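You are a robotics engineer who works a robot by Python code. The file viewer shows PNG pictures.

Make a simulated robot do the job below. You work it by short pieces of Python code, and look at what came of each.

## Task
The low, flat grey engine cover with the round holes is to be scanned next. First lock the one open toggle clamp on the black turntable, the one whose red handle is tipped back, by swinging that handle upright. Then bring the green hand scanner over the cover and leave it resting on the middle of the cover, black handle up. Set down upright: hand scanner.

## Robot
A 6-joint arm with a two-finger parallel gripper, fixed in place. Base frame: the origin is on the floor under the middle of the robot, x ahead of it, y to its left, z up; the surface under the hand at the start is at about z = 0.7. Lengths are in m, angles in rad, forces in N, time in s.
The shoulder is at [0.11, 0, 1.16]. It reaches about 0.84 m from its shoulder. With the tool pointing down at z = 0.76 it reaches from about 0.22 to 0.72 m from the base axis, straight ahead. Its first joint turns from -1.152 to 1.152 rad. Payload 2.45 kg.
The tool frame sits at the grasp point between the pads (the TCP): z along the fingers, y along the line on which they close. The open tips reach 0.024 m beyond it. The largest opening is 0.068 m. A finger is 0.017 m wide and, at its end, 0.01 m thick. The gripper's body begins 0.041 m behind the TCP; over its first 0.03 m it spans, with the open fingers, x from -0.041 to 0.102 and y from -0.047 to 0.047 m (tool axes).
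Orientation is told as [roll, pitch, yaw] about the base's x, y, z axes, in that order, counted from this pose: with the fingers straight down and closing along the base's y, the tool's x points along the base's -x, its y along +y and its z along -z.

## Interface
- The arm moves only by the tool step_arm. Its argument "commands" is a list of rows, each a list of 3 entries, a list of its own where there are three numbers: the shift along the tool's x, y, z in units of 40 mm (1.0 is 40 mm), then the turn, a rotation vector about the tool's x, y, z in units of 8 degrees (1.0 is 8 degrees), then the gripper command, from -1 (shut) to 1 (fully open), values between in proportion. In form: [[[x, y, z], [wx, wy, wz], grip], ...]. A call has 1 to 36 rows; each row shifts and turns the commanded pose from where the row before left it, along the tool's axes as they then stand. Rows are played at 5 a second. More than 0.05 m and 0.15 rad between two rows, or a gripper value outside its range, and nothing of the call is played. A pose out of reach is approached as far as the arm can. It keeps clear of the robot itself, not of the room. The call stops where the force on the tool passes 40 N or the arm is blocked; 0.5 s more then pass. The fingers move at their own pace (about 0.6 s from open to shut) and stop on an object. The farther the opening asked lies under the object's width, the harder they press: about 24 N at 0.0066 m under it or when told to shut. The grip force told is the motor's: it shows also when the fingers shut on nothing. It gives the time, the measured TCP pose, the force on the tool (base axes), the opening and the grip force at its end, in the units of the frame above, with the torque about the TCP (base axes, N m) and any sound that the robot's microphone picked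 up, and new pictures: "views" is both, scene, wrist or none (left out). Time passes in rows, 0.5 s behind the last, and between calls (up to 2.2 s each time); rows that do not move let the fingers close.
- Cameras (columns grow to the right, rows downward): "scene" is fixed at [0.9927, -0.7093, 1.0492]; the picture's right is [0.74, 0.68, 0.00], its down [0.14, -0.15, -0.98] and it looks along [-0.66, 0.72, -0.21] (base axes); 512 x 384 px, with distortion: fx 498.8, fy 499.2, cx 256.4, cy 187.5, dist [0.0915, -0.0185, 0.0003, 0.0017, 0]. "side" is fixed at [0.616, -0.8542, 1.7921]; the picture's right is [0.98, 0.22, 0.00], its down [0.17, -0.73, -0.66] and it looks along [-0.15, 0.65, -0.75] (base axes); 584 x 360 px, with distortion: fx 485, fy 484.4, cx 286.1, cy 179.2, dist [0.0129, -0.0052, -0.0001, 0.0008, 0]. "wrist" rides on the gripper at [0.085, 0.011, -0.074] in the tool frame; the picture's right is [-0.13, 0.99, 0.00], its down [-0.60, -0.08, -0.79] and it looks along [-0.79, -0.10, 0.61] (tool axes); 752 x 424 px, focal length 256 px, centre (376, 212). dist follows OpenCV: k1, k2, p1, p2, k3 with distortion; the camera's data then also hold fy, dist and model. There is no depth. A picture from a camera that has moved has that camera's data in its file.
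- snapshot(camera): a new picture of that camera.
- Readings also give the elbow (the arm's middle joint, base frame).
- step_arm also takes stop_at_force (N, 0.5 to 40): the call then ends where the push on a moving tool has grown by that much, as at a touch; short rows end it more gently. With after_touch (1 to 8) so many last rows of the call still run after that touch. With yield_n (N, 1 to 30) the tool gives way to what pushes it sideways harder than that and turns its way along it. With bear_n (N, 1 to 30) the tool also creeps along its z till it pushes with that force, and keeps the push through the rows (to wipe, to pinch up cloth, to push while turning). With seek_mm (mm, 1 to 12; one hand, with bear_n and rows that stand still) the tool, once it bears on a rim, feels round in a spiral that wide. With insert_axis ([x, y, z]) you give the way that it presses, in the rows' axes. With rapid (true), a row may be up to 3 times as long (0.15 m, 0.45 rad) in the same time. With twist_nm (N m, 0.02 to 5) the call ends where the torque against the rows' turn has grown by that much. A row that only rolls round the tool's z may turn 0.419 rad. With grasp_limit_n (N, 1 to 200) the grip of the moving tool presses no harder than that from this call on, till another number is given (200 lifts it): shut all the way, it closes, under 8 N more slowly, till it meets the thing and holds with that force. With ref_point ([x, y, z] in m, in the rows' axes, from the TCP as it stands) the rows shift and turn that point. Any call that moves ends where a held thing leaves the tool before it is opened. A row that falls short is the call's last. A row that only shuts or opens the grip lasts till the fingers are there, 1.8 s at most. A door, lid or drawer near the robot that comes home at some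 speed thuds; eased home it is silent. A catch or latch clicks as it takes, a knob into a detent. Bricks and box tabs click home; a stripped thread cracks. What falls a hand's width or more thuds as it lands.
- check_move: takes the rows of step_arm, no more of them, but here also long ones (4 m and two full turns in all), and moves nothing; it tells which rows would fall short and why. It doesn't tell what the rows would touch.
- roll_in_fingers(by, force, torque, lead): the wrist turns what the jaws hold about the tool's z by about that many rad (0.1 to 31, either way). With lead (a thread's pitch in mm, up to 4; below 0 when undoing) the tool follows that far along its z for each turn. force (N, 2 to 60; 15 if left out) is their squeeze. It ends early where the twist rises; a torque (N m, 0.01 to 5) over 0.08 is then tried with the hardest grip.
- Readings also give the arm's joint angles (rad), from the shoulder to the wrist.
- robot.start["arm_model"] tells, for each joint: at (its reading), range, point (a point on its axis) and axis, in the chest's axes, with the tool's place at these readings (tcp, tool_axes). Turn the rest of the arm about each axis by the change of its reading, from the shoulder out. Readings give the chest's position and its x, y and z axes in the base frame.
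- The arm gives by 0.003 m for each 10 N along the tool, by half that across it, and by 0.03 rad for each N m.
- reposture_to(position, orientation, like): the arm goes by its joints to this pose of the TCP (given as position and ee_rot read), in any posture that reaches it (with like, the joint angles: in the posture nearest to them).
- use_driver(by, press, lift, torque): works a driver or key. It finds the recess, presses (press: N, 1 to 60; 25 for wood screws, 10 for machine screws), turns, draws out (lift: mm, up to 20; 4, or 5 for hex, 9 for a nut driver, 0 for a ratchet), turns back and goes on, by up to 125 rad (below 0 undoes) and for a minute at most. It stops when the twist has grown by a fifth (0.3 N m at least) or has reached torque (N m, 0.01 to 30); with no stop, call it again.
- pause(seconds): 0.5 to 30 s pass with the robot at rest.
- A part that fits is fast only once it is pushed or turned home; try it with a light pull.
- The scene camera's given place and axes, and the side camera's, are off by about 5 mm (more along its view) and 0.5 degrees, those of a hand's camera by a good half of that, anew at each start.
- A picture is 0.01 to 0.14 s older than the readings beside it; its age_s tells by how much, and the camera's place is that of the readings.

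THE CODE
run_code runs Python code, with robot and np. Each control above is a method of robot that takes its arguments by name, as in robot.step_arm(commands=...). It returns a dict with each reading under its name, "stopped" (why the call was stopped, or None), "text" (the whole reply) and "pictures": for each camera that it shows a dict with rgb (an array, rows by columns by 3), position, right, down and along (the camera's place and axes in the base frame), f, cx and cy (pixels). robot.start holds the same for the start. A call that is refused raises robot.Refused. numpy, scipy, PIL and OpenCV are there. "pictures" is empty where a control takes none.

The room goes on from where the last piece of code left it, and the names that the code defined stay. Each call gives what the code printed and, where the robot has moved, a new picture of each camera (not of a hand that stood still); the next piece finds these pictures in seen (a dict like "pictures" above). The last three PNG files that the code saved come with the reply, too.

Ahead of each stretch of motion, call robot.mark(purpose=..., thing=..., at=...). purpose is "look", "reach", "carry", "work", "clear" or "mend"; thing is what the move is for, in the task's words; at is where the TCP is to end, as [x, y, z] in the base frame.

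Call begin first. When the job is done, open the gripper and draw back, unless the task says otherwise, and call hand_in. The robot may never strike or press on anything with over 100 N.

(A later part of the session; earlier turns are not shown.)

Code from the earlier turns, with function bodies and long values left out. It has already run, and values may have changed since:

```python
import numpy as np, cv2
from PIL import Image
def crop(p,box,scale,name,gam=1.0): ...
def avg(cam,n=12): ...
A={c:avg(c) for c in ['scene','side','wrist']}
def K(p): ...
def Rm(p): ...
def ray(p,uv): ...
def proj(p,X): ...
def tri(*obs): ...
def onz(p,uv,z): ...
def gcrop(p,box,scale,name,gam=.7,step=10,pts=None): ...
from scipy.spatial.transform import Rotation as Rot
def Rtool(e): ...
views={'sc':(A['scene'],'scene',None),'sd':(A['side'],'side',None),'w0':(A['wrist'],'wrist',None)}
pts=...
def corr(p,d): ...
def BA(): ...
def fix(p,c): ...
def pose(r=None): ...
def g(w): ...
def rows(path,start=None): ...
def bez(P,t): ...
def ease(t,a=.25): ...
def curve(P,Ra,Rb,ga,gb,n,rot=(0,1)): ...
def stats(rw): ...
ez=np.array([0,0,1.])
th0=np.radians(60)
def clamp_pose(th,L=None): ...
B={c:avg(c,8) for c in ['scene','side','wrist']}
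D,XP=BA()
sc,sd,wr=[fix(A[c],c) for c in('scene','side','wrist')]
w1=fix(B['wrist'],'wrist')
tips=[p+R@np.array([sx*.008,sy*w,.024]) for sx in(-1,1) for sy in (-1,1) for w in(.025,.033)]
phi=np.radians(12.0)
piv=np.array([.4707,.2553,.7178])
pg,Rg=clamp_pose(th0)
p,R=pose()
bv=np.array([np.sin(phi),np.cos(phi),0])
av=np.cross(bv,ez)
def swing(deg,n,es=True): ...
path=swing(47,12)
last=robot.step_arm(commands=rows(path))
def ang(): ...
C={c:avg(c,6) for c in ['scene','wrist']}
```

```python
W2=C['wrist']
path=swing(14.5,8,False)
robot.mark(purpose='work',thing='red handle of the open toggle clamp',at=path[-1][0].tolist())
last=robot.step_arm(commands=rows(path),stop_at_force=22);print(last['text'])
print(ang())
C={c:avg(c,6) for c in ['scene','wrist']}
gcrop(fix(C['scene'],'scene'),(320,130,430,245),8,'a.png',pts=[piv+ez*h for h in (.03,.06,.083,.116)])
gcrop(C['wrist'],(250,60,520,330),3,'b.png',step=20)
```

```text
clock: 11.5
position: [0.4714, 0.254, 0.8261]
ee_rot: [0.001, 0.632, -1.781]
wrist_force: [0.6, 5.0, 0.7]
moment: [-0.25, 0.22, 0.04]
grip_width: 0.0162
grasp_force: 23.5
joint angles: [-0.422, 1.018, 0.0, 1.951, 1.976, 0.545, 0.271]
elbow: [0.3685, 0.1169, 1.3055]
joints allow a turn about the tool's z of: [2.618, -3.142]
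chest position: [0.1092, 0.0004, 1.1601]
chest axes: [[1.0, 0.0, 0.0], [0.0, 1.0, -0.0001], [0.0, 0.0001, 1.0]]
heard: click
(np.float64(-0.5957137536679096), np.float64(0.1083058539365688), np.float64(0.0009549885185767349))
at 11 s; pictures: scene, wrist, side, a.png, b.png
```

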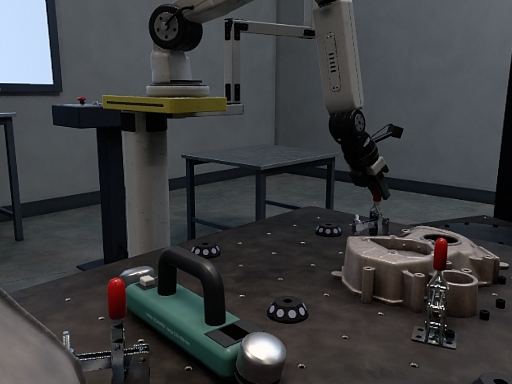

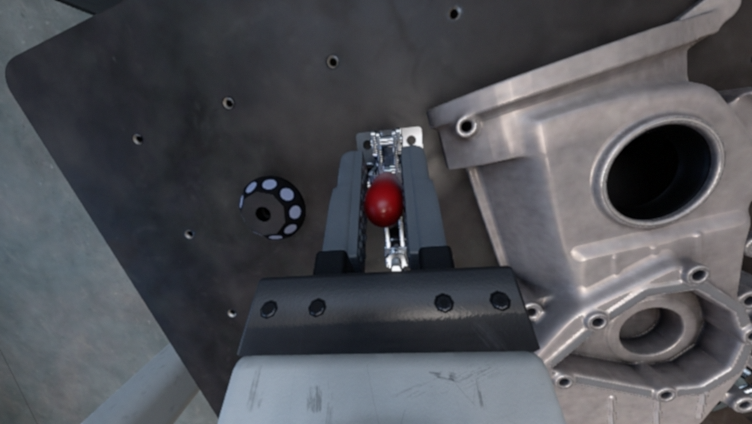

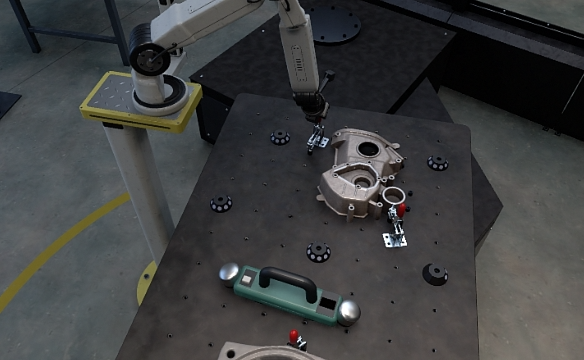

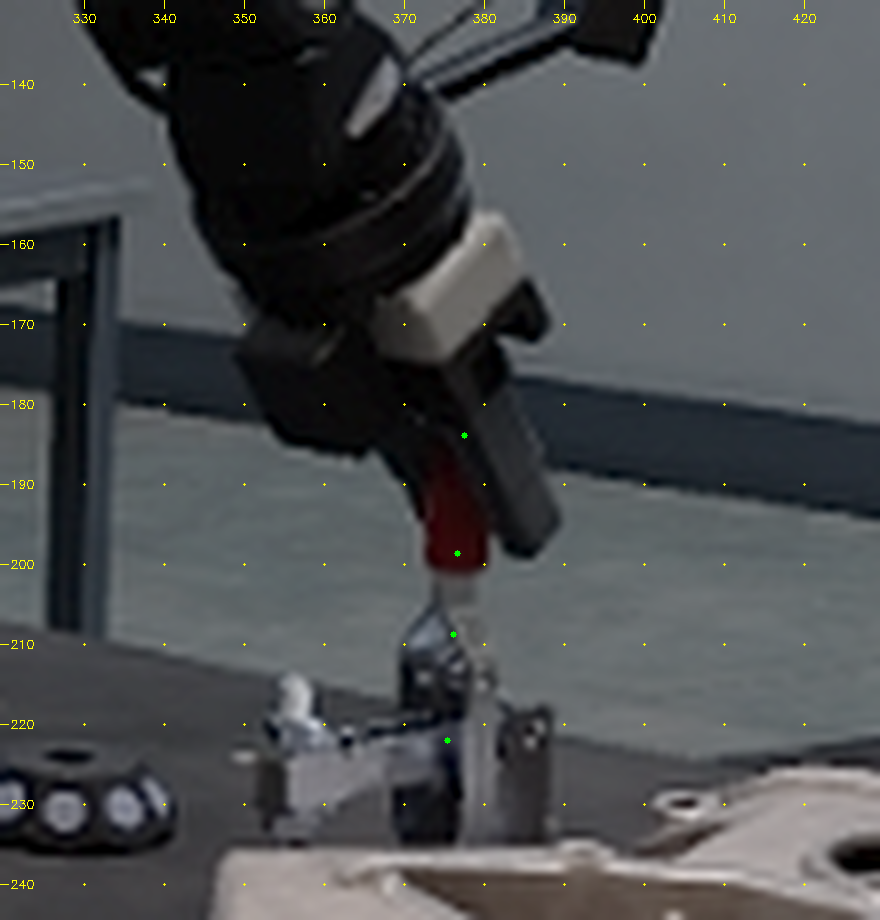

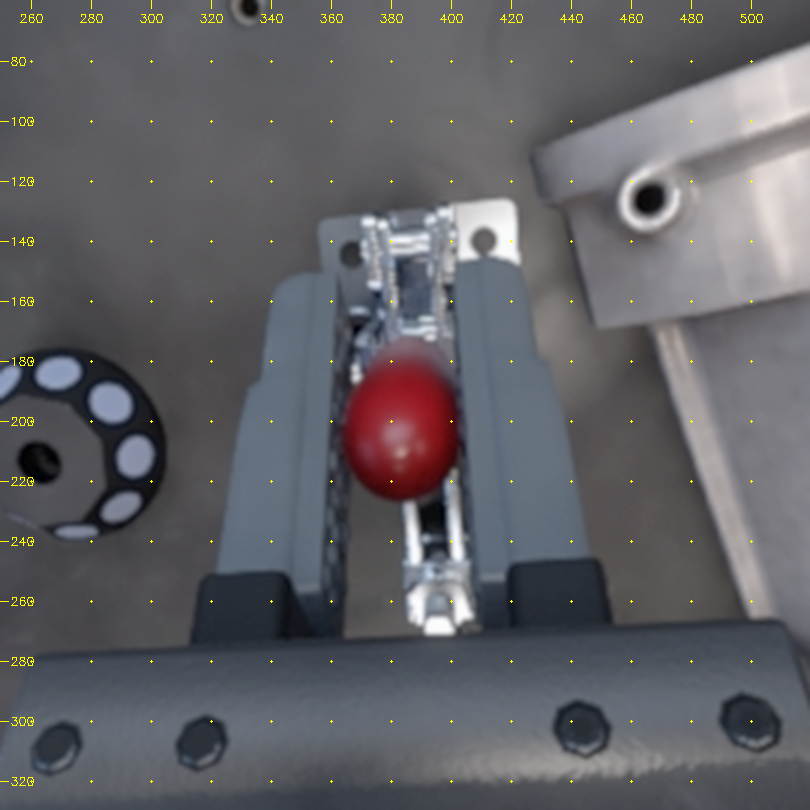

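```python
W3=C['wrist']
for n in ['scr1','scr2','scr3','scr4','scr5','btn','rim1','rim2','rim3','rim4','rim5','bossA','bossD','bossE']:print(n,XP[n].round(4))
print('postL',tri((sc,(166.4,291.3)),(sd,(264,283.2))))
print('postR',tri((sc,(214.8,320.8)),(sd,(311.2,298.8))))
print('podR',tri((sc,(263,347)),(sd,(349.3,310))))
print('podL',tri((sc,(137,275)),(sd,(228.5,271.3))))
def ortho(p,box,z,res=.0005,gam=.75):
    x0,x1,y0,y1=box
    xs=np.arange(x0,x1,res);ys=np.arange(y1,y0,-res);X,Y=np.meshgrid(xs,ys)
    uv=proj(p,np.c_[X.ravel(),Y.ravel(),np.full(X.size,z)]).astype(np.float32).reshape(*X.shape,2)
    im=cv2.remap((255*(p['rgb']/255.)**gam).astype(np.uint8),uv[...,0],uv[...,1],cv2.INTER_CUBIC)
    for x in np.arange(np.ceil(x0/.02)*.02,x1,.02):
        cv2.putText(im,'%.2f'%x,(int((x-x0)/res)-14,12),0,.35,(255,255,0))
        for y in np.arange(np.ceil(y0/.02)*.02,y1,.02):
            cv2.circle(im,(int((x-x0)/res),int((y1-y)/res)),1,(255,255,0),-1)
    for y in np.arange(np.ceil(y0/.02)*.02,y1,.02):cv2.putText(im,'%.2f'%y,(0,int((y1-y)/res)+4),0,.35,(255,255,0))
    return im
bx=(.45,.8,-.08,.34)
Image.fromarray(np.hstack([ortho(sd,bx,.771),ortho(wr,bx,.771)])).save('a.png')
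Image.fromarray(np.hstack([ortho(sd,bx,.703),ortho(fix(W3,'wrist'),bx,.74)])).save('b.png')
print('big hole',tri((sc,(440.5,238.4)),(sd,(368.3,148.5)),(wr,(516,83.5)),(w1,(571,139.5))))
```

```text
scr1 [ 0.5786 -0.3258  0.7512]
scr2 [ 0.5806 -0.3031  0.7512]
scr3 [ 0.6129 -0.3286  0.7507]
scr4 [ 0.574  -0.3443  0.7508]
scr5 [ 0.6143 -0.3481  0.7503]
btn [ 0.3956 -0.2995  0.7598]
rim1 [0.5528 0.0683 0.7701]
rim2 [0.6212 0.0406 0.7698]
rim3 [0.5805 0.1181 0.771 ]
rim4 [0.6409 0.1398 0.7709]
rim5 [0.6744 0.0833 0.7714]
bossA [ 0.613  -0.0264  0.7565]
bossD [0.7243 0.1862 0.7507]
bossE [0.5314 0.2714 0.7394]
postL (array([ 0.4398, -0.2979,  0.7502]), [array([-0.4,  0.2]), array([ 0.1, -0.2])])
postR (array([ 0.5582, -0.3127,  0.7499]), [array([-0.5,  0.3]), array([ 0.2, -0.2])])
podR (array([ 0.6493, -0.3226,  0.7529]), [array([-0.5,  0.3]), array([ 0.2, -0.2])])
podL (array([ 0.3456, -0.2833,  0.7457]), [array([-0.2,  0.1]), array([ 0.1, -0.1])])
big hole (array([0.6335, 0.2092, 0.7562]), [array([0.2, 0.3]), array([-0. , -0.1]), array([0. , 0.6]), array([-1.7,  0.2])])
at 11 s; pictures: a.png, b.png
```

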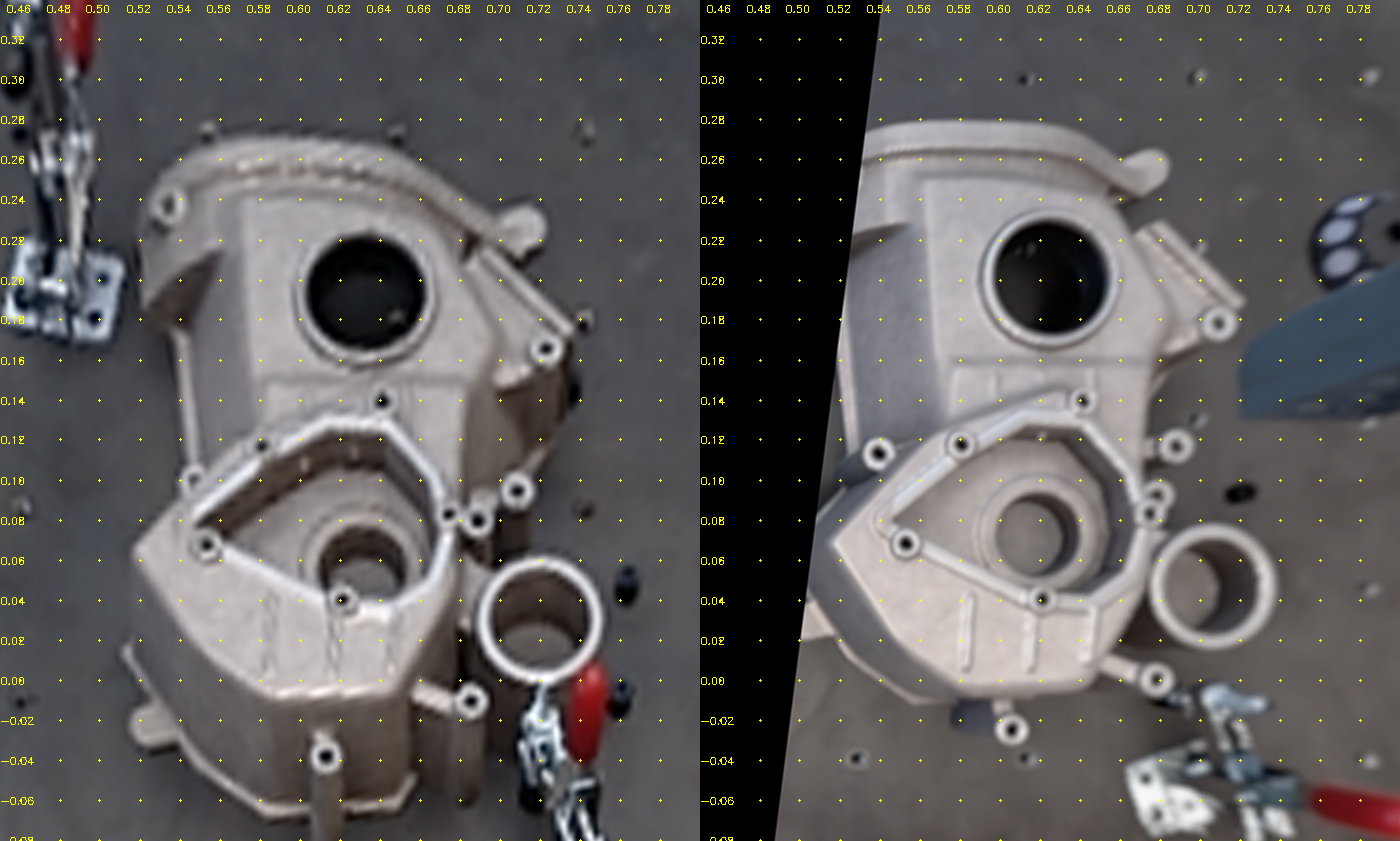

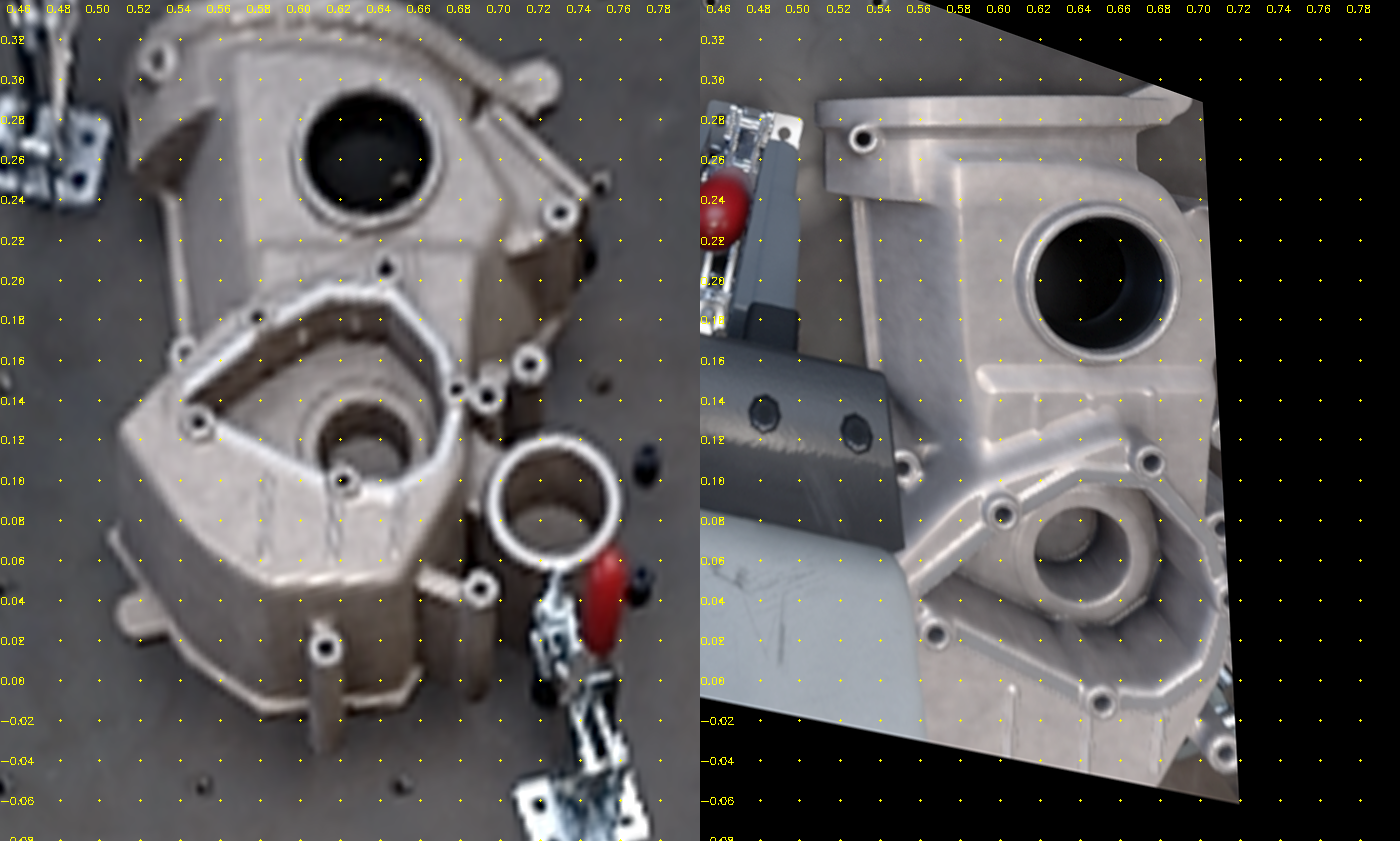

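```python
scn=fix(avg('scene',30),'scene'); sdn=fix(avg('side',20),'side')
cS=np.array([.499,-.305,0]); yawS=np.arctan2(-.0148,.1184); dS=np.array([np.cos(yawS),np.sin(yawS),0]); nS=np.cross(ez,dS)
print(np.degrees(yawS))
hp=[cS+dS*s+ez*z for s in(-.04,0,.04) for z in(.803,)]
gcrop(scn,(110,235,300,384),6,'a.png',gam=.4,pts=hp+[cS+dS*s-nS*.03+ez*.6995 for s in(-.1,-.05,0,.05,.1)])
gcrop(sdn,(210,250,370,340),7,'b.png',gam=.5,pts=hp)
gcrop(w1,(395,195,535,260),8,'c.png',gam=.5)
```

```text
-7.125016348901798
at 11 s; pictures: a.png, b.png, c.png
```

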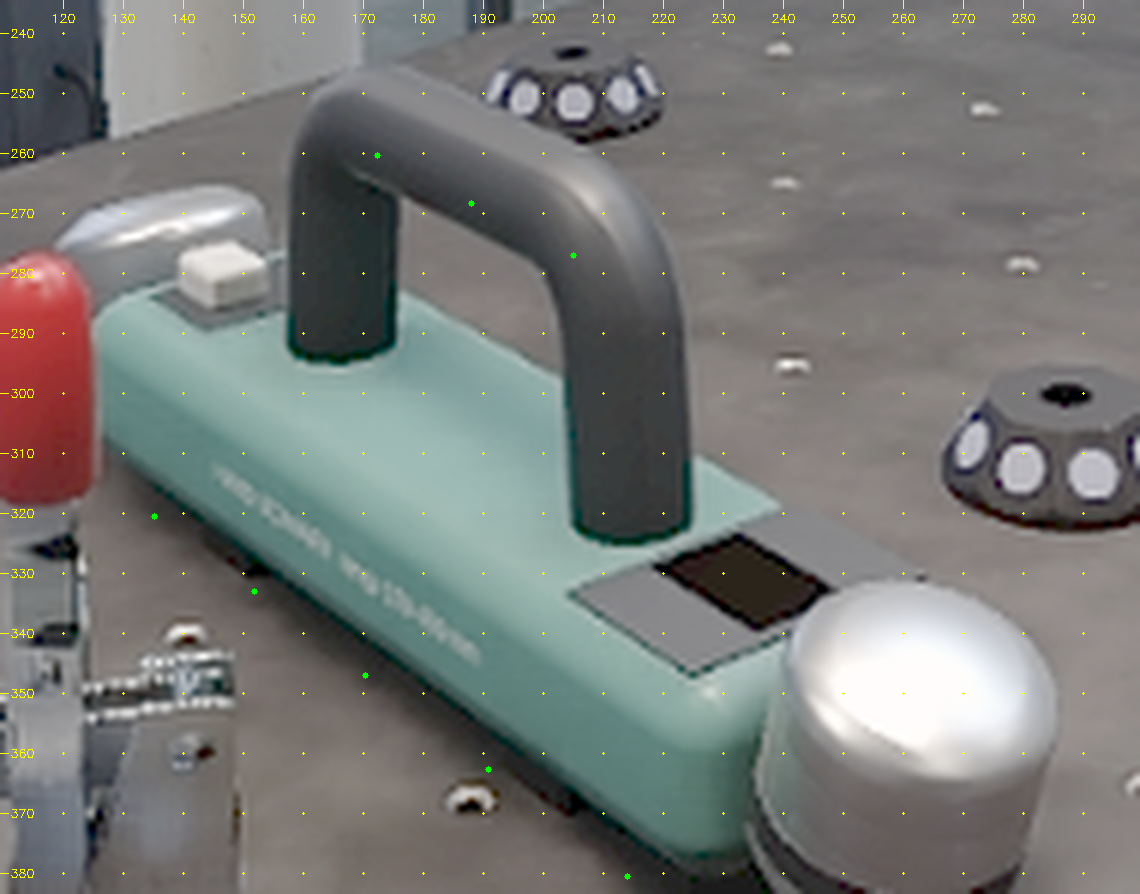

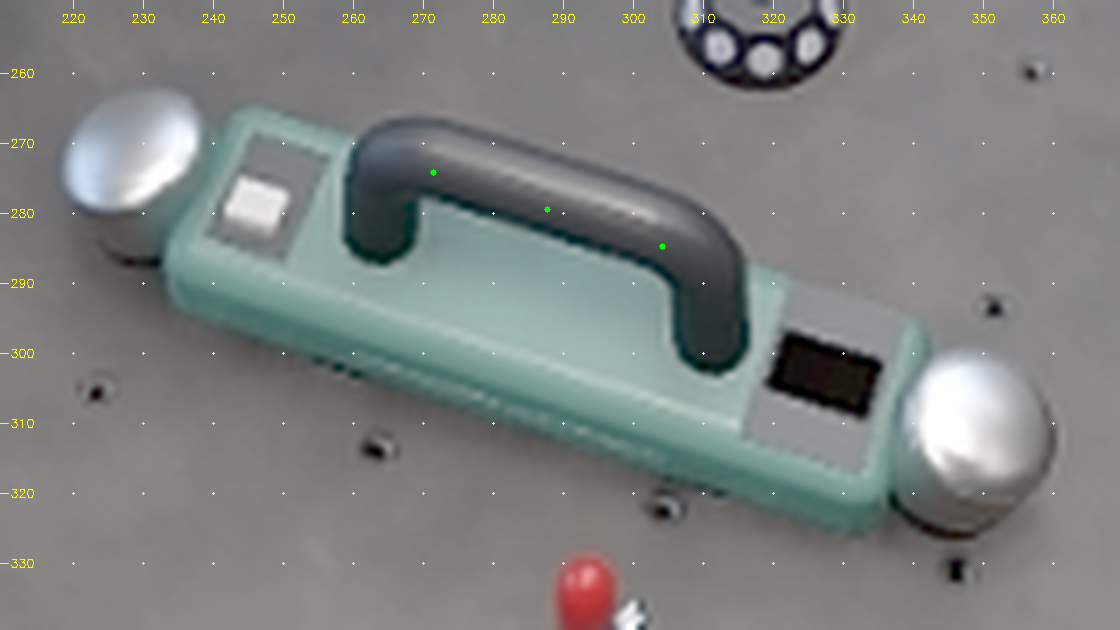

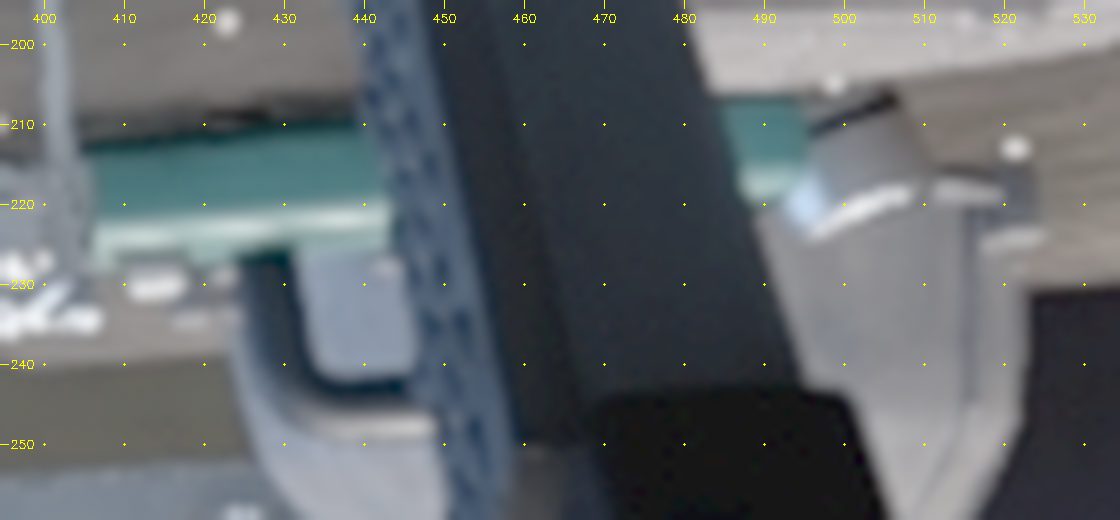

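```python
for uv in [(143,325),(151,330.7),(155,329.7),(193,362),(204,370),(208,368.7)]:
    q=onz(scn,uv,.6995)-cS; print('foot',round(q@dS,4),round(q@nS,4))
p,R=pose()
q1=p-.055*R[:,2]+ez*.01
pS=cS+ez*.811; RS=Rtool([0,0,yawS]); preS=pS+ez*.07
pathA=[(p,R,g(.046))]+curve([p,q1],R,R,g(.046),g(.046),4)
pathB=curve([q1,q1+[0,-.12,.09],preS+[0,.03,.13],preS],R,RS,g(.046),g(.055),21,rot=(0,.95))
print(stats(rows(pathA+pathB)))
ck=robot.check_move(commands=rows(pathA+pathB))['text'];print(ck)
assert 'every row is in reach' in ck
robot.mark(purpose='clear',thing='red handle of the toggle clamp',at=q1.tolist())
last=robot.step_arm(commands=rows(pathA));print(last['text'])
assert not last['stopped']
robot.mark(purpose='reach',thing='black handle of the green hand scanner',at=pS.tolist())
last=robot.step_arm(commands=rows(pathB));print(last['text'])
print(preS, pose()[0], Rot.from_matrix(pose()[1].T@RS).as_rotvec())
E={c:avg(c,8) for c in ['scene','side','wrist']}
w4=fix(E['wrist'],'wrist')
gcrop(w4,(200,0,560,280),3,'a.png',step=20,pts=[cS+dS*s+nS*n+ez*.811 for s in(-.02,0,.02,.04) for n in(-.0125,0,.0125)]+[XP['scr%d'%i] for i in range(1,6)])
gcrop(fix(E['scene'],'scene'),(330,160,420,245),10,'b.png',pts=[piv+ez*h for h in (.03,.06,.083,.116)])
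```

```text
foot -0.08 -0.028
foot -0.0571 -0.0276
foot -0.056 -0.0218
foot 0.0501 -0.0271
foot 0.074 -0.0267
foot 0.0749 -0.0213
(np.float64(0.9122430072309199), np.float64(0.7374307501393067), 26)
every row is in reach
clock: 13.1
position: [0.4648, 0.2199, 0.8788]
ee_rot: [-0.001, 0.644, -1.782]
wrist_force: [0.4, 0.5, -0.4]
moment: [0.01, -0.02, 0.0]
grip_width: 0.0459
grasp_force: 0.0
joint angles: [-0.335, 0.834, 0.0, 2.101, 1.834, 0.562, 0.339]
elbow: [0.3497, 0.0814, 1.3528]
joints allow a turn about the tool's z of: [2.618, -3.316]
chest position: [0.1092, 0.0003, 1.1601]
chest axes: [[1.0, 0.0, 0.0], [0.0, 1.0, 0.0], [0.0, 0.0, 1.0]]
clock: 17.8
position: [0.4971, -0.3042, 0.8828]
ee_rot: [-0.002, 0.0, -0.125]
wrist_force: [-0.8, 1.0, 0.2]
moment: [0.03, 0.04, -0.04]
grip_width: 0.0551
grasp_force: 0.0
joint angles: [0.665, 0.939, 0.0, 1.592, -0.003, 0.611, -0.538]
elbow: [0.3264, -0.1684, 1.3257]
joints allow a turn about the tool's z of: [3.491, -2.443]
chest position: [0.1092, 0.0003, 1.1601]
chest axes: [[1.0, 0.0, 0.0], [0.0, 1.0, 0.0], [0.0, 0.0, 1.0]]
[ 0.499 -0.305  0.881] [ 0.4971 -0.3042  0.8828] [-1.99999993e-03 -6.45005453e-07 -6.45005238e-04]
at 18 s; pictures: scene, wrist, side, a.png, b.png
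```

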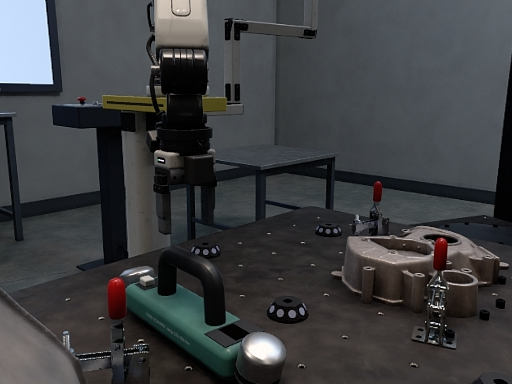

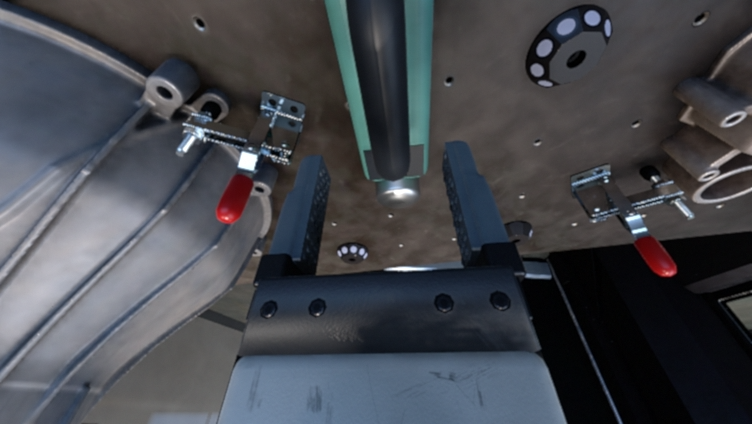

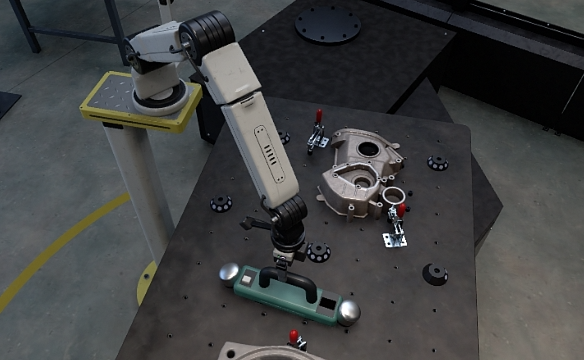

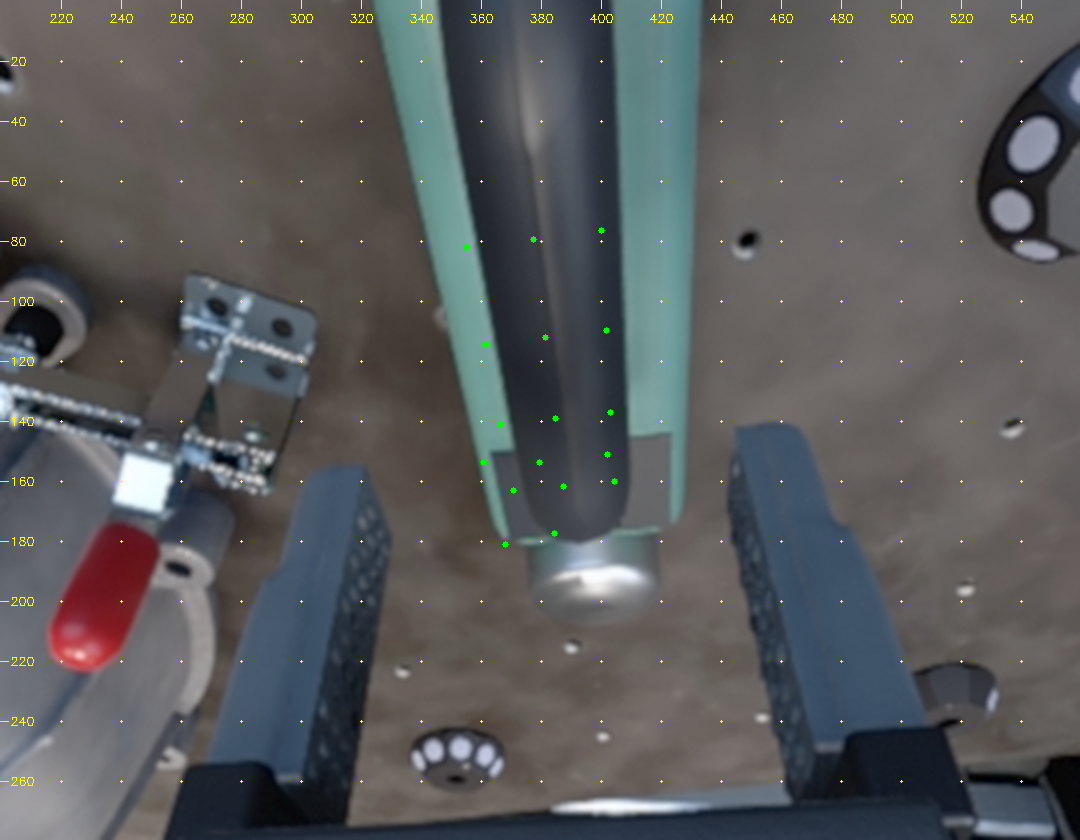

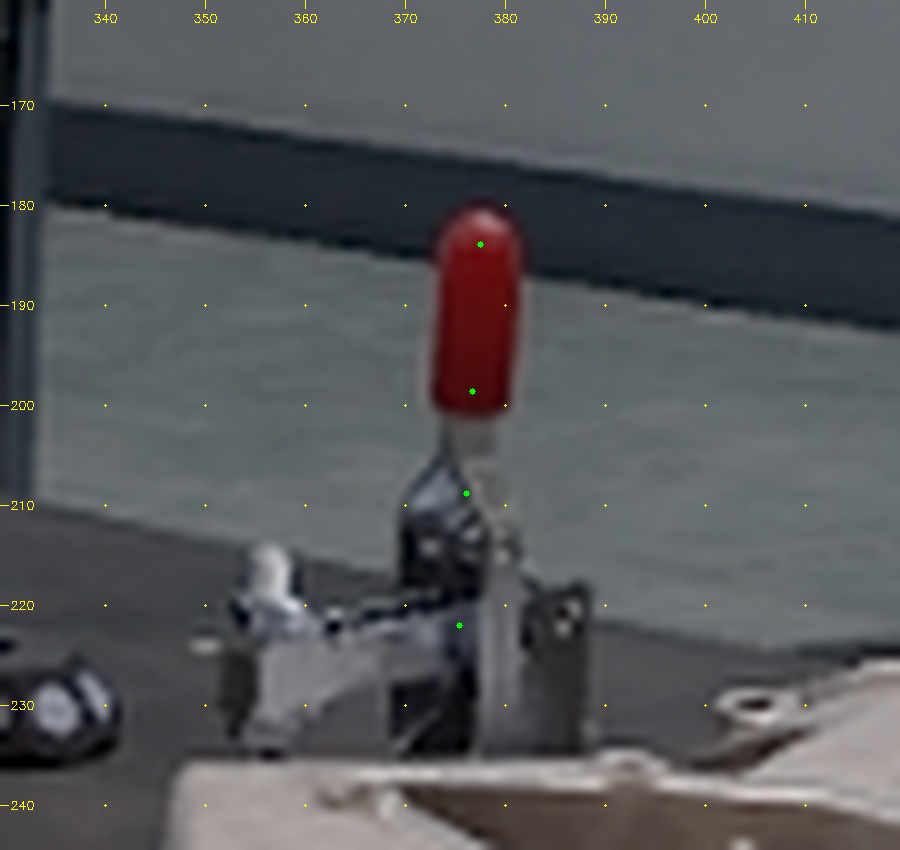

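```python
cS=cS+nS*.0025-dS*.002; pS=cS+ez*.809
p,R=pose()
robot.mark(purpose='reach',thing='black handle of the green hand scanner',at=pS.tolist())
last=robot.step_arm(commands=rows(curve([p,pS],R,RS,g(.055),g(.055),6))+[[[0,0,0],[0,0,0],-1]]);print(last['text'])
print(pS)
pGrip,RGrip=pose()
```

```text
clock: 19.9
position: [0.4975, -0.303, 0.8087]
ee_rot: [-0.002, 0.002, -0.125]
wrist_force: [-2.7, -1.1, 0.9]
moment: [0.02, -0.03, 0.01]
grip_width: 0.0267
grasp_force: 23.4
joint angles: [0.663, 1.126, 0.0, 1.503, -0.003, 0.513, -0.534]
elbow: [0.3431, -0.1818, 1.2718]
joints allow a turn about the tool's z of: [3.491, -2.443]
chest position: [0.1091, 0.0003, 1.1601]
chest axes: [[1.0, 0.0, 0.0], [0.0, 1.0, 0.0], [0.0, 0.0, 1.0]]
[ 0.49732553 -0.30227124  0.809     ]
at 20 s; pictures: scene, wrist, side
```

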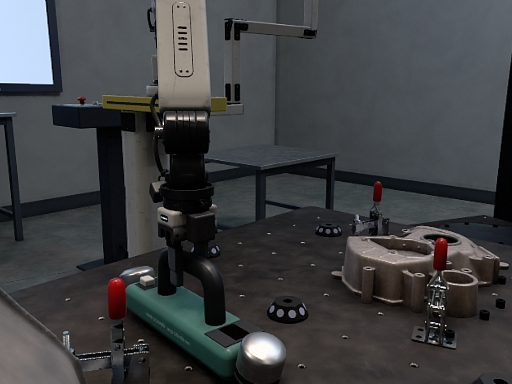

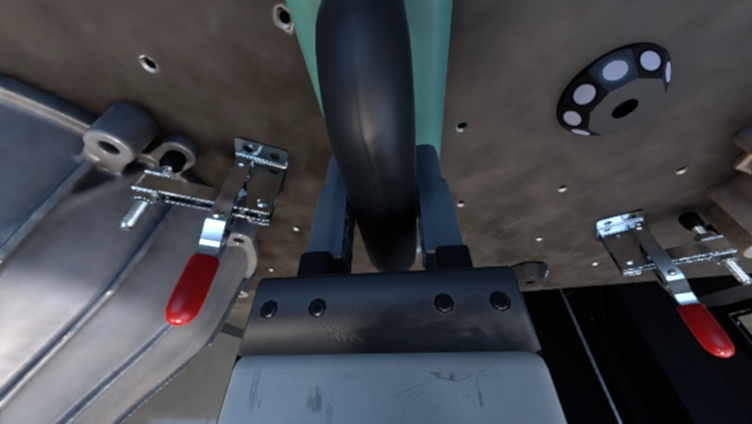

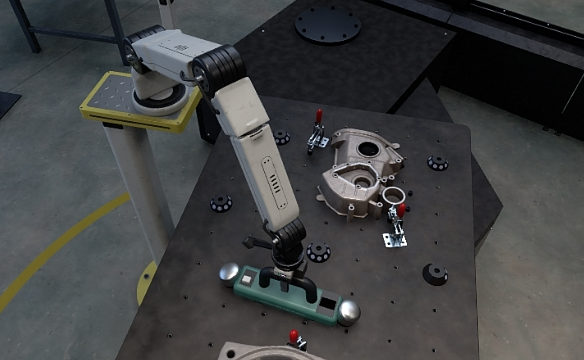

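```python
pT=np.array([.626,.118,pGrip[2]+.0715]); RT=Rtool([0,0,np.radians(88)])
p,R=pose()
robot.mark(purpose='carry',thing='green hand scanner',at=pT.tolist())
last=robot.step_arm(commands=rows(curve([p,p+[0,.003,.05]],R,R,-1,-1,5)));print(last['text'])
F={c:avg(c,8) for c in ['scene']}
gcrop(fix(F['scene'],'scene'),(100,180,310,384),5,'a.png',gam=.5)
p,R=pose(); preT=pT+ez*.025
pathC=curve([p,p+[0,.02,.17],preT+[-.05,-.08,.14],preT],R,RT,-1,-1,26,rot=(.12,.92))
print(stats(rows(pathC)))
loc=np.array([[s,n,z] for s in np.linspace(-.18,.18,19) for n in(-.035,0,.035) for z in(.109,.06)])
for q,Q,_ in pathC:
    X=q+loc@Q.T;o=[]
    for c in [XP['c2'],XP['c3'],piv]:
        o.append(np.hypot(np.maximum(np.linalg.norm(X[:,:2]-c[:2],axis=1)-.012,0),np.maximum(X[:,2]-.845,0)).min().round(3))
    print(q.round(3),o,X[:,1].min().round(3),X[:,2].min().round(3))
print(robot.check_move(commands=rows(pathC))['text'])
```

```text
clock: 21.4
position: [0.4983, -0.2996, 0.8579]
ee_rot: [-0.002, 0.002, -0.125]
wrist_force: [0.2, -0.4, -8.5]
moment: [0.03, -0.01, 0.0]
grip_width: 0.0267
grasp_force: 24.4
joint angles: [0.656, 0.993, 0.0, 1.58, -0.005, 0.569, -0.527]
elbow: [0.3307, -0.1731, 1.3089]
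joints allow a turn about the tool's z of: [3.491, -2.443]
chest position: [0.1093, 0.0002, 1.1601]
chest axes: [[1.0, 0.0, -0.0001], [0.0, 1.0, 0.0001], [0.0001, -0.0001, 1.0]]
(np.float64(0.6821471577966074), np.float64(0.6728079931688912), 26)
[ 0.498 -0.299  0.86 ] [np.float64(0.227), np.float64(0.087), np.float64(0.5)] -0.357 0.751
[ 0.498 -0.298  0.866] [np.float64(0.226), np.float64(0.088), np.float64(0.499)] -0.356 0.757
[ 0.499 -0.296  0.876] [np.float64(0.224), np.float64(0.09), np.float64(0.497)] -0.353 0.767
[ 0.499 -0.292  0.89 ] [np.float64(0.217), np.float64(0.095), np.float64(0.493)] -0.347 0.781
[ 0.501 -0.284  0.907] [np.float64(0.202), np.float64(0.106), np.float64(0.488)] -0.332 0.798
[ 0.504 -0.271  0.926] [np.float64(0.177), np.float64(0.122), np.float64(0.479)] -0.306 0.817
[ 0.508 -0.252  0.945] [np.float64(0.143), np.float64(0.143), np.float64(0.462)] -0.304 0.836
[ 0.513 -0.231  0.961] [np.float64(0.109), np.float64(0.164), np.float64(0.438)] -0.299 0.852
[ 0.519 -0.207  0.974] [np.float64(0.079), np.float64(0.184), np.float64(0.411)] -0.291 0.864
[ 0.525 -0.182  0.984] [np.float64(0.061), np.float64(0.201), np.float64(0.382)] -0.281 0.874
[ 0.531 -0.157  0.991] [np.float64(0.053), np.float64(0.213), np.float64(0.35)] -0.27 0.882
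[ 0.538 -0.131  0.996] [np.float64(0.045), np.float64(0.219), np.float64(0.319)] -0.257 0.886
[ 0.546 -0.105  0.998] [np.float64(0.054), np.float64(0.222), np.float64(0.288)] -0.243 0.889
[ 0.553 -0.079  0.999] [np.float64(0.076), np.float64(0.226), np.float64(0.258)] -0.227 0.89
[ 0.561 -0.053  0.998] [np.float64(0.097), np.float64(0.233), np.float64(0.229)] -0.211 0.888
[ 0.569 -0.027  0.994] [np.float64(0.113), np.float64(0.244), np.float64(0.203)] -0.193 0.885
[ 0.577 -0.001  0.988] [np.float64(0.123), np.float64(0.258), np.float64(0.179)] -0.174 0.879
[0.585 0.023 0.98 ] [np.float64(0.127), np.float64(0.275), np.float64(0.159)] -0.154 0.871
[0.594 0.047 0.97 ] [np.float64(0.124), np.float64(0.295), np.float64(0.141)] -0.134 0.861
[0.602 0.069 0.957] [np.float64(0.115), np.float64(0.318), np.float64(0.128)] -0.114 0.848
[0.61  0.086 0.943] [np.float64(0.102), np.float64(0.339), np.float64(0.118)] -0.097 0.834
[0.616 0.099 0.931] [np.float64(0.088), np.float64(0.352), np.float64(0.112)] -0.083 0.822
[0.62  0.108 0.92 ] [np.float64(0.078), np.float64(0.36), np.float64(0.109)] -0.073 0.811
[0.623 0.114 0.912] [np.float64(0.073), np.float64(0.365), np.float64(0.111)] -0.067 0.803
[0.625 0.117 0.907] [np.float64(0.072), np.float64(0.369), np.float64(0.113)] -0.064 0.798
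[0.626 0.118 0.905] [np.float64(0.071), np.float64(0.37), np.float64(0.113)] -0.063 0.796
every row is in reach
at 21 s; pictures: scene, wrist, side, a.png
```

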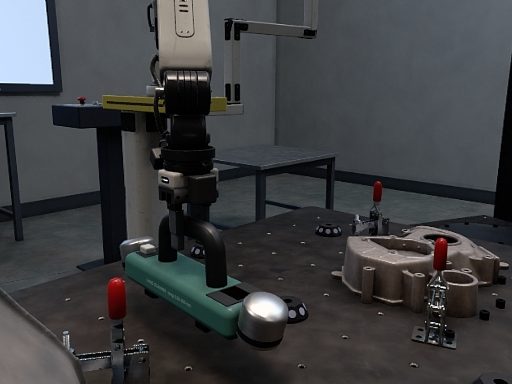

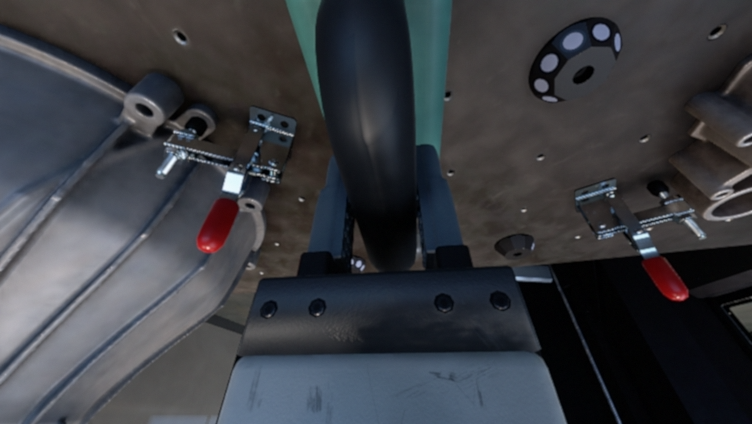

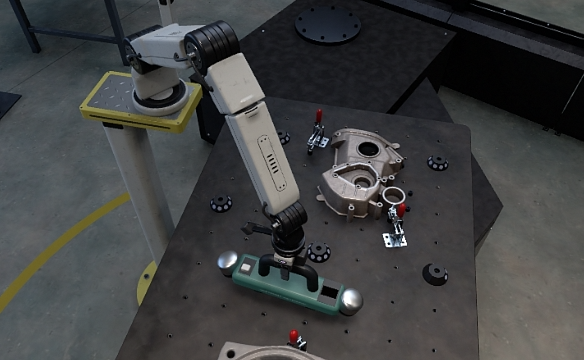

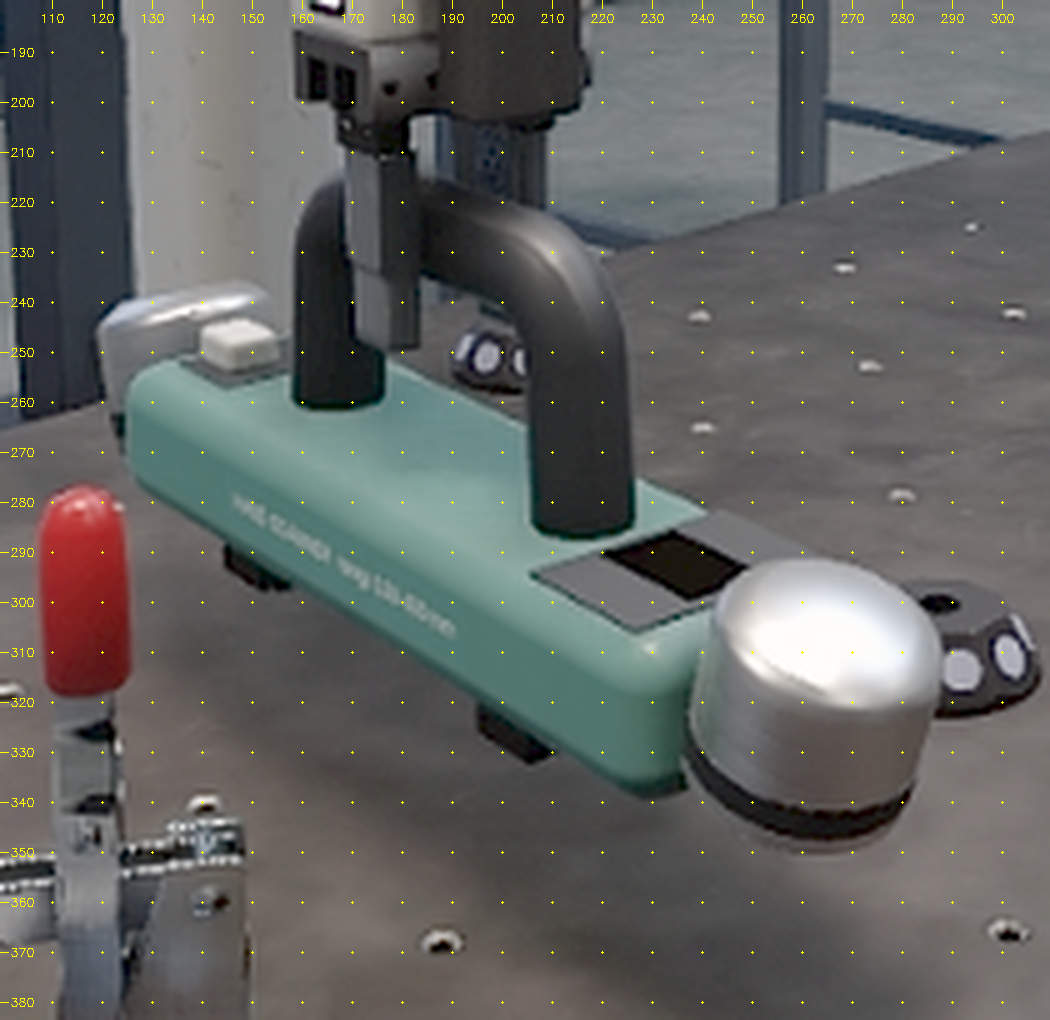

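```python
w3=fix(W3,'wrist');w2=fix(W2,'wrist')
print('plateau corner',tri((sd,(322.3,173.5)),(wr,(430,10)),(sc,(348.5,236.5))))
print('rib',tri((sd,(342,193)),(wr,(384.5,72)),(sc,(363,252))))
print('step',tri((wr,(491,54.5)),(w3,(576,251)),(w1,(506,165.5))))
gcrop(w3,(500,90,752,424),3,'a.png',step=20,gam=.9)
res=.001;x0,y0=.40,-.12;H=np.full((520,460),.6995,np.float32)
def px(P): return np.round((np.array(P)-[x0,y0])/res).astype(np.int32)
def poly(P,z): cv2.fillPoly(H,[px(P)],z)
def circ(c,r,z): cv2.circle(H,tuple(int(v) for v in px(c)),int(round(r/res)),z,-1)
poly([(.55,.11),(.55,.29),(.68,.29),(.735,.2),(.69,.16),(.68,.1)],.745)
poly([(.572,.11),(.572,.26),(.66,.255),(.69,.2),(.682,.1)],.7545)
circ((.6335,.209),.035,.7565);circ((.6335,.209),.030,.7)
circ((.721,.049),.031,.752);circ((.721,.049),.024,.7)
poly([(.581,.11),(.581,.161),(.68,.161),(.68,.09)],.759)
poly([(.519,.069),(.57,.117),(.595,.135),(.64,.144),(.675,.095),(.676,.06),(.65,-.002),(.585,-.002),(.548,.028)],.767)
for x in(.584,.617,.646): poly([(x-.002,.006),(x-.002,.043),(x+.002,.043),(x+.002,.006)],.769)
rim=[(0.543,0.081),(0.580,0.113),(0.612,0.132),(0.642,0.130),(0.671,0.092),(0.672,0.072),(0.661,0.047),(0.645,0.037),(0.615,0.041),(0.556,0.068)]
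poly(rim,.745);cv2.polylines(H,[px(rim)],True,.7705,6)
for i in range(1,6):circ(XP['rim%d'%i][:2],.006,.771)
for n in 'ABCDEF':circ(XP['boss'+n][:2],.008,float(XP['boss'+n][2]))
def grid(s0,s1,n,z): 
    a,b=np.meshgrid(np.arange(s0,s1+1e-6,.002),np.arange(-n,n+1e-6,.002));return np.c_[a.ravel(),b.ravel(),np.full(a.size,z)]
U=np.vstack([grid(-.12,.12,.025,.008),grid(-.077,-.054,.027,0),grid(.054,.077,.027,0),grid(.13,.165,.015,.006),grid(-.165,-.13,.015,.006)])
from scipy.spatial import ConvexHull
def rest(x,y,yaw):
    c,s=np.cos(yaw),np.sin(yaw);XY=U[:,:2]@np.array([[c,s],[-s,c]]);I=px(XY+[x,y]);h=H[I[:,1],I[:,0]]-U[:,2]
    k=h>.735
    E=ConvexHull(np.c_[XY[k],h[k]],qhull_options='QJ').equations;E=E[E[:,2]>.3]
    def at(q):
        z=-(E[:,:2]@q+E[:,3])/E[:,2];i=z.argmin();return E[i,:3],z[i]
    n,z=at(np.zeros(2));n,z=at(n[:2]*.035)
    tl=[np.degrees(np.arccos(min(1,at(n[:2]*.035+.006*np.array([np.cos(a),np.sin(a)]))[0][2]))) for a in np.arange(8)*np.pi/4]
    return np.degrees(np.arccos(min(1,n[2]))),max(tl),z,n
out=[]
import time;t=time.time()
xs=np.arange(.609,.642,.004);ys=np.arange(.094,.147,.004)
for yw in range(-30,150,10):
    M=np.array([[rest(x,y,np.radians(yw))[1] for x in xs] for y in ys])
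    for j in range(1,len(ys)-1):
        for i in range(1,len(xs)-1):
            out.append((M[j-1:j+2,i-1:i+2].max(),M[j,i],np.hypot(xs[i]-.627,ys[j]-.136),xs[i],ys[j],yw))
out=np.array(out);print(time.time()-t)
np.set_printoptions(suppress=True,linewidth=150)
for dm in(.012,.02,.03,.045):
    o=out[out[:,2]<dm];print(dm);print(o[np.argsort(o[:,0])[:5]].round(3))
print(rest(.626,.118,np.radians(88)))
```

```text
plateau corner (array([0.5173, 0.0695, 0.7662]), [array([ 0.2, -0.2]), array([-0.3, -0.4]), array([-0. ,  0.1])])
rib (array([0.5834, 0.007 , 0.7684]), [array([0.4, 0.3]), array([ 0.6, -0.3]), array([-0.7, -0.4])])
step (array([0.5851, 0.1616, 0.7547]), [array([ 0.4, -0. ]), array([2.3, 1.1]), array([-1. , -0.8])])
2.28006911277771
0.012
[[  1.57    1.483   0.012   0.637   0.13   70.   ]
 [  4.668   4.477   0.012   0.617   0.142  90.   ]
 [  4.668   4.477   0.008   0.621   0.142  90.   ]
 [  4.73    4.477   0.006   0.625   0.142  90.   ]
 [  4.811   4.565   0.012   0.617   0.142 100.   ]]
0.02
[[ 1.57   1.483  0.012  0.637  0.13  70.   ]
 [ 4.561  4.38   0.015  0.613  0.142 80.   ]
 [ 4.668  4.475  0.015  0.613  0.142 90.   ]
 [ 4.668  4.477  0.012  0.617  0.142 90.   ]
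 [ 4.668  4.477  0.008  0.621  0.142 90.   ]]
0.03
[[ 1.57   1.483  0.012  0.637  0.13  70.   ]
 [ 4.284  4.195  0.03   0.613  0.11  50.   ]
 [ 4.332  4.192  0.028  0.617  0.11  50.   ]
 [ 4.421  4.192  0.027  0.621  0.11  50.   ]
 [ 4.452  4.247  0.03   0.613  0.11  40.   ]]
0.045
[[ 1.57   1.483  0.012  0.637  0.13  70.   ]
 [ 4.247  4.086  0.033  0.613  0.106 50.   ]
 [ 4.284  4.195  0.03   0.613  0.11  50.   ]
 [ 4.332  4.192  0.028  0.617  0.11  50.   ]
 [ 4.332  4.247  0.032  0.617  0.106 50.   ]]
(np.float64(6.100531914661237), np.float64(6.100531914661237), np.float64(0.7647006294056439), array([-0.03920817,  0.09877618,  0.99433696]))
at 21 s; pictures: a.png
```

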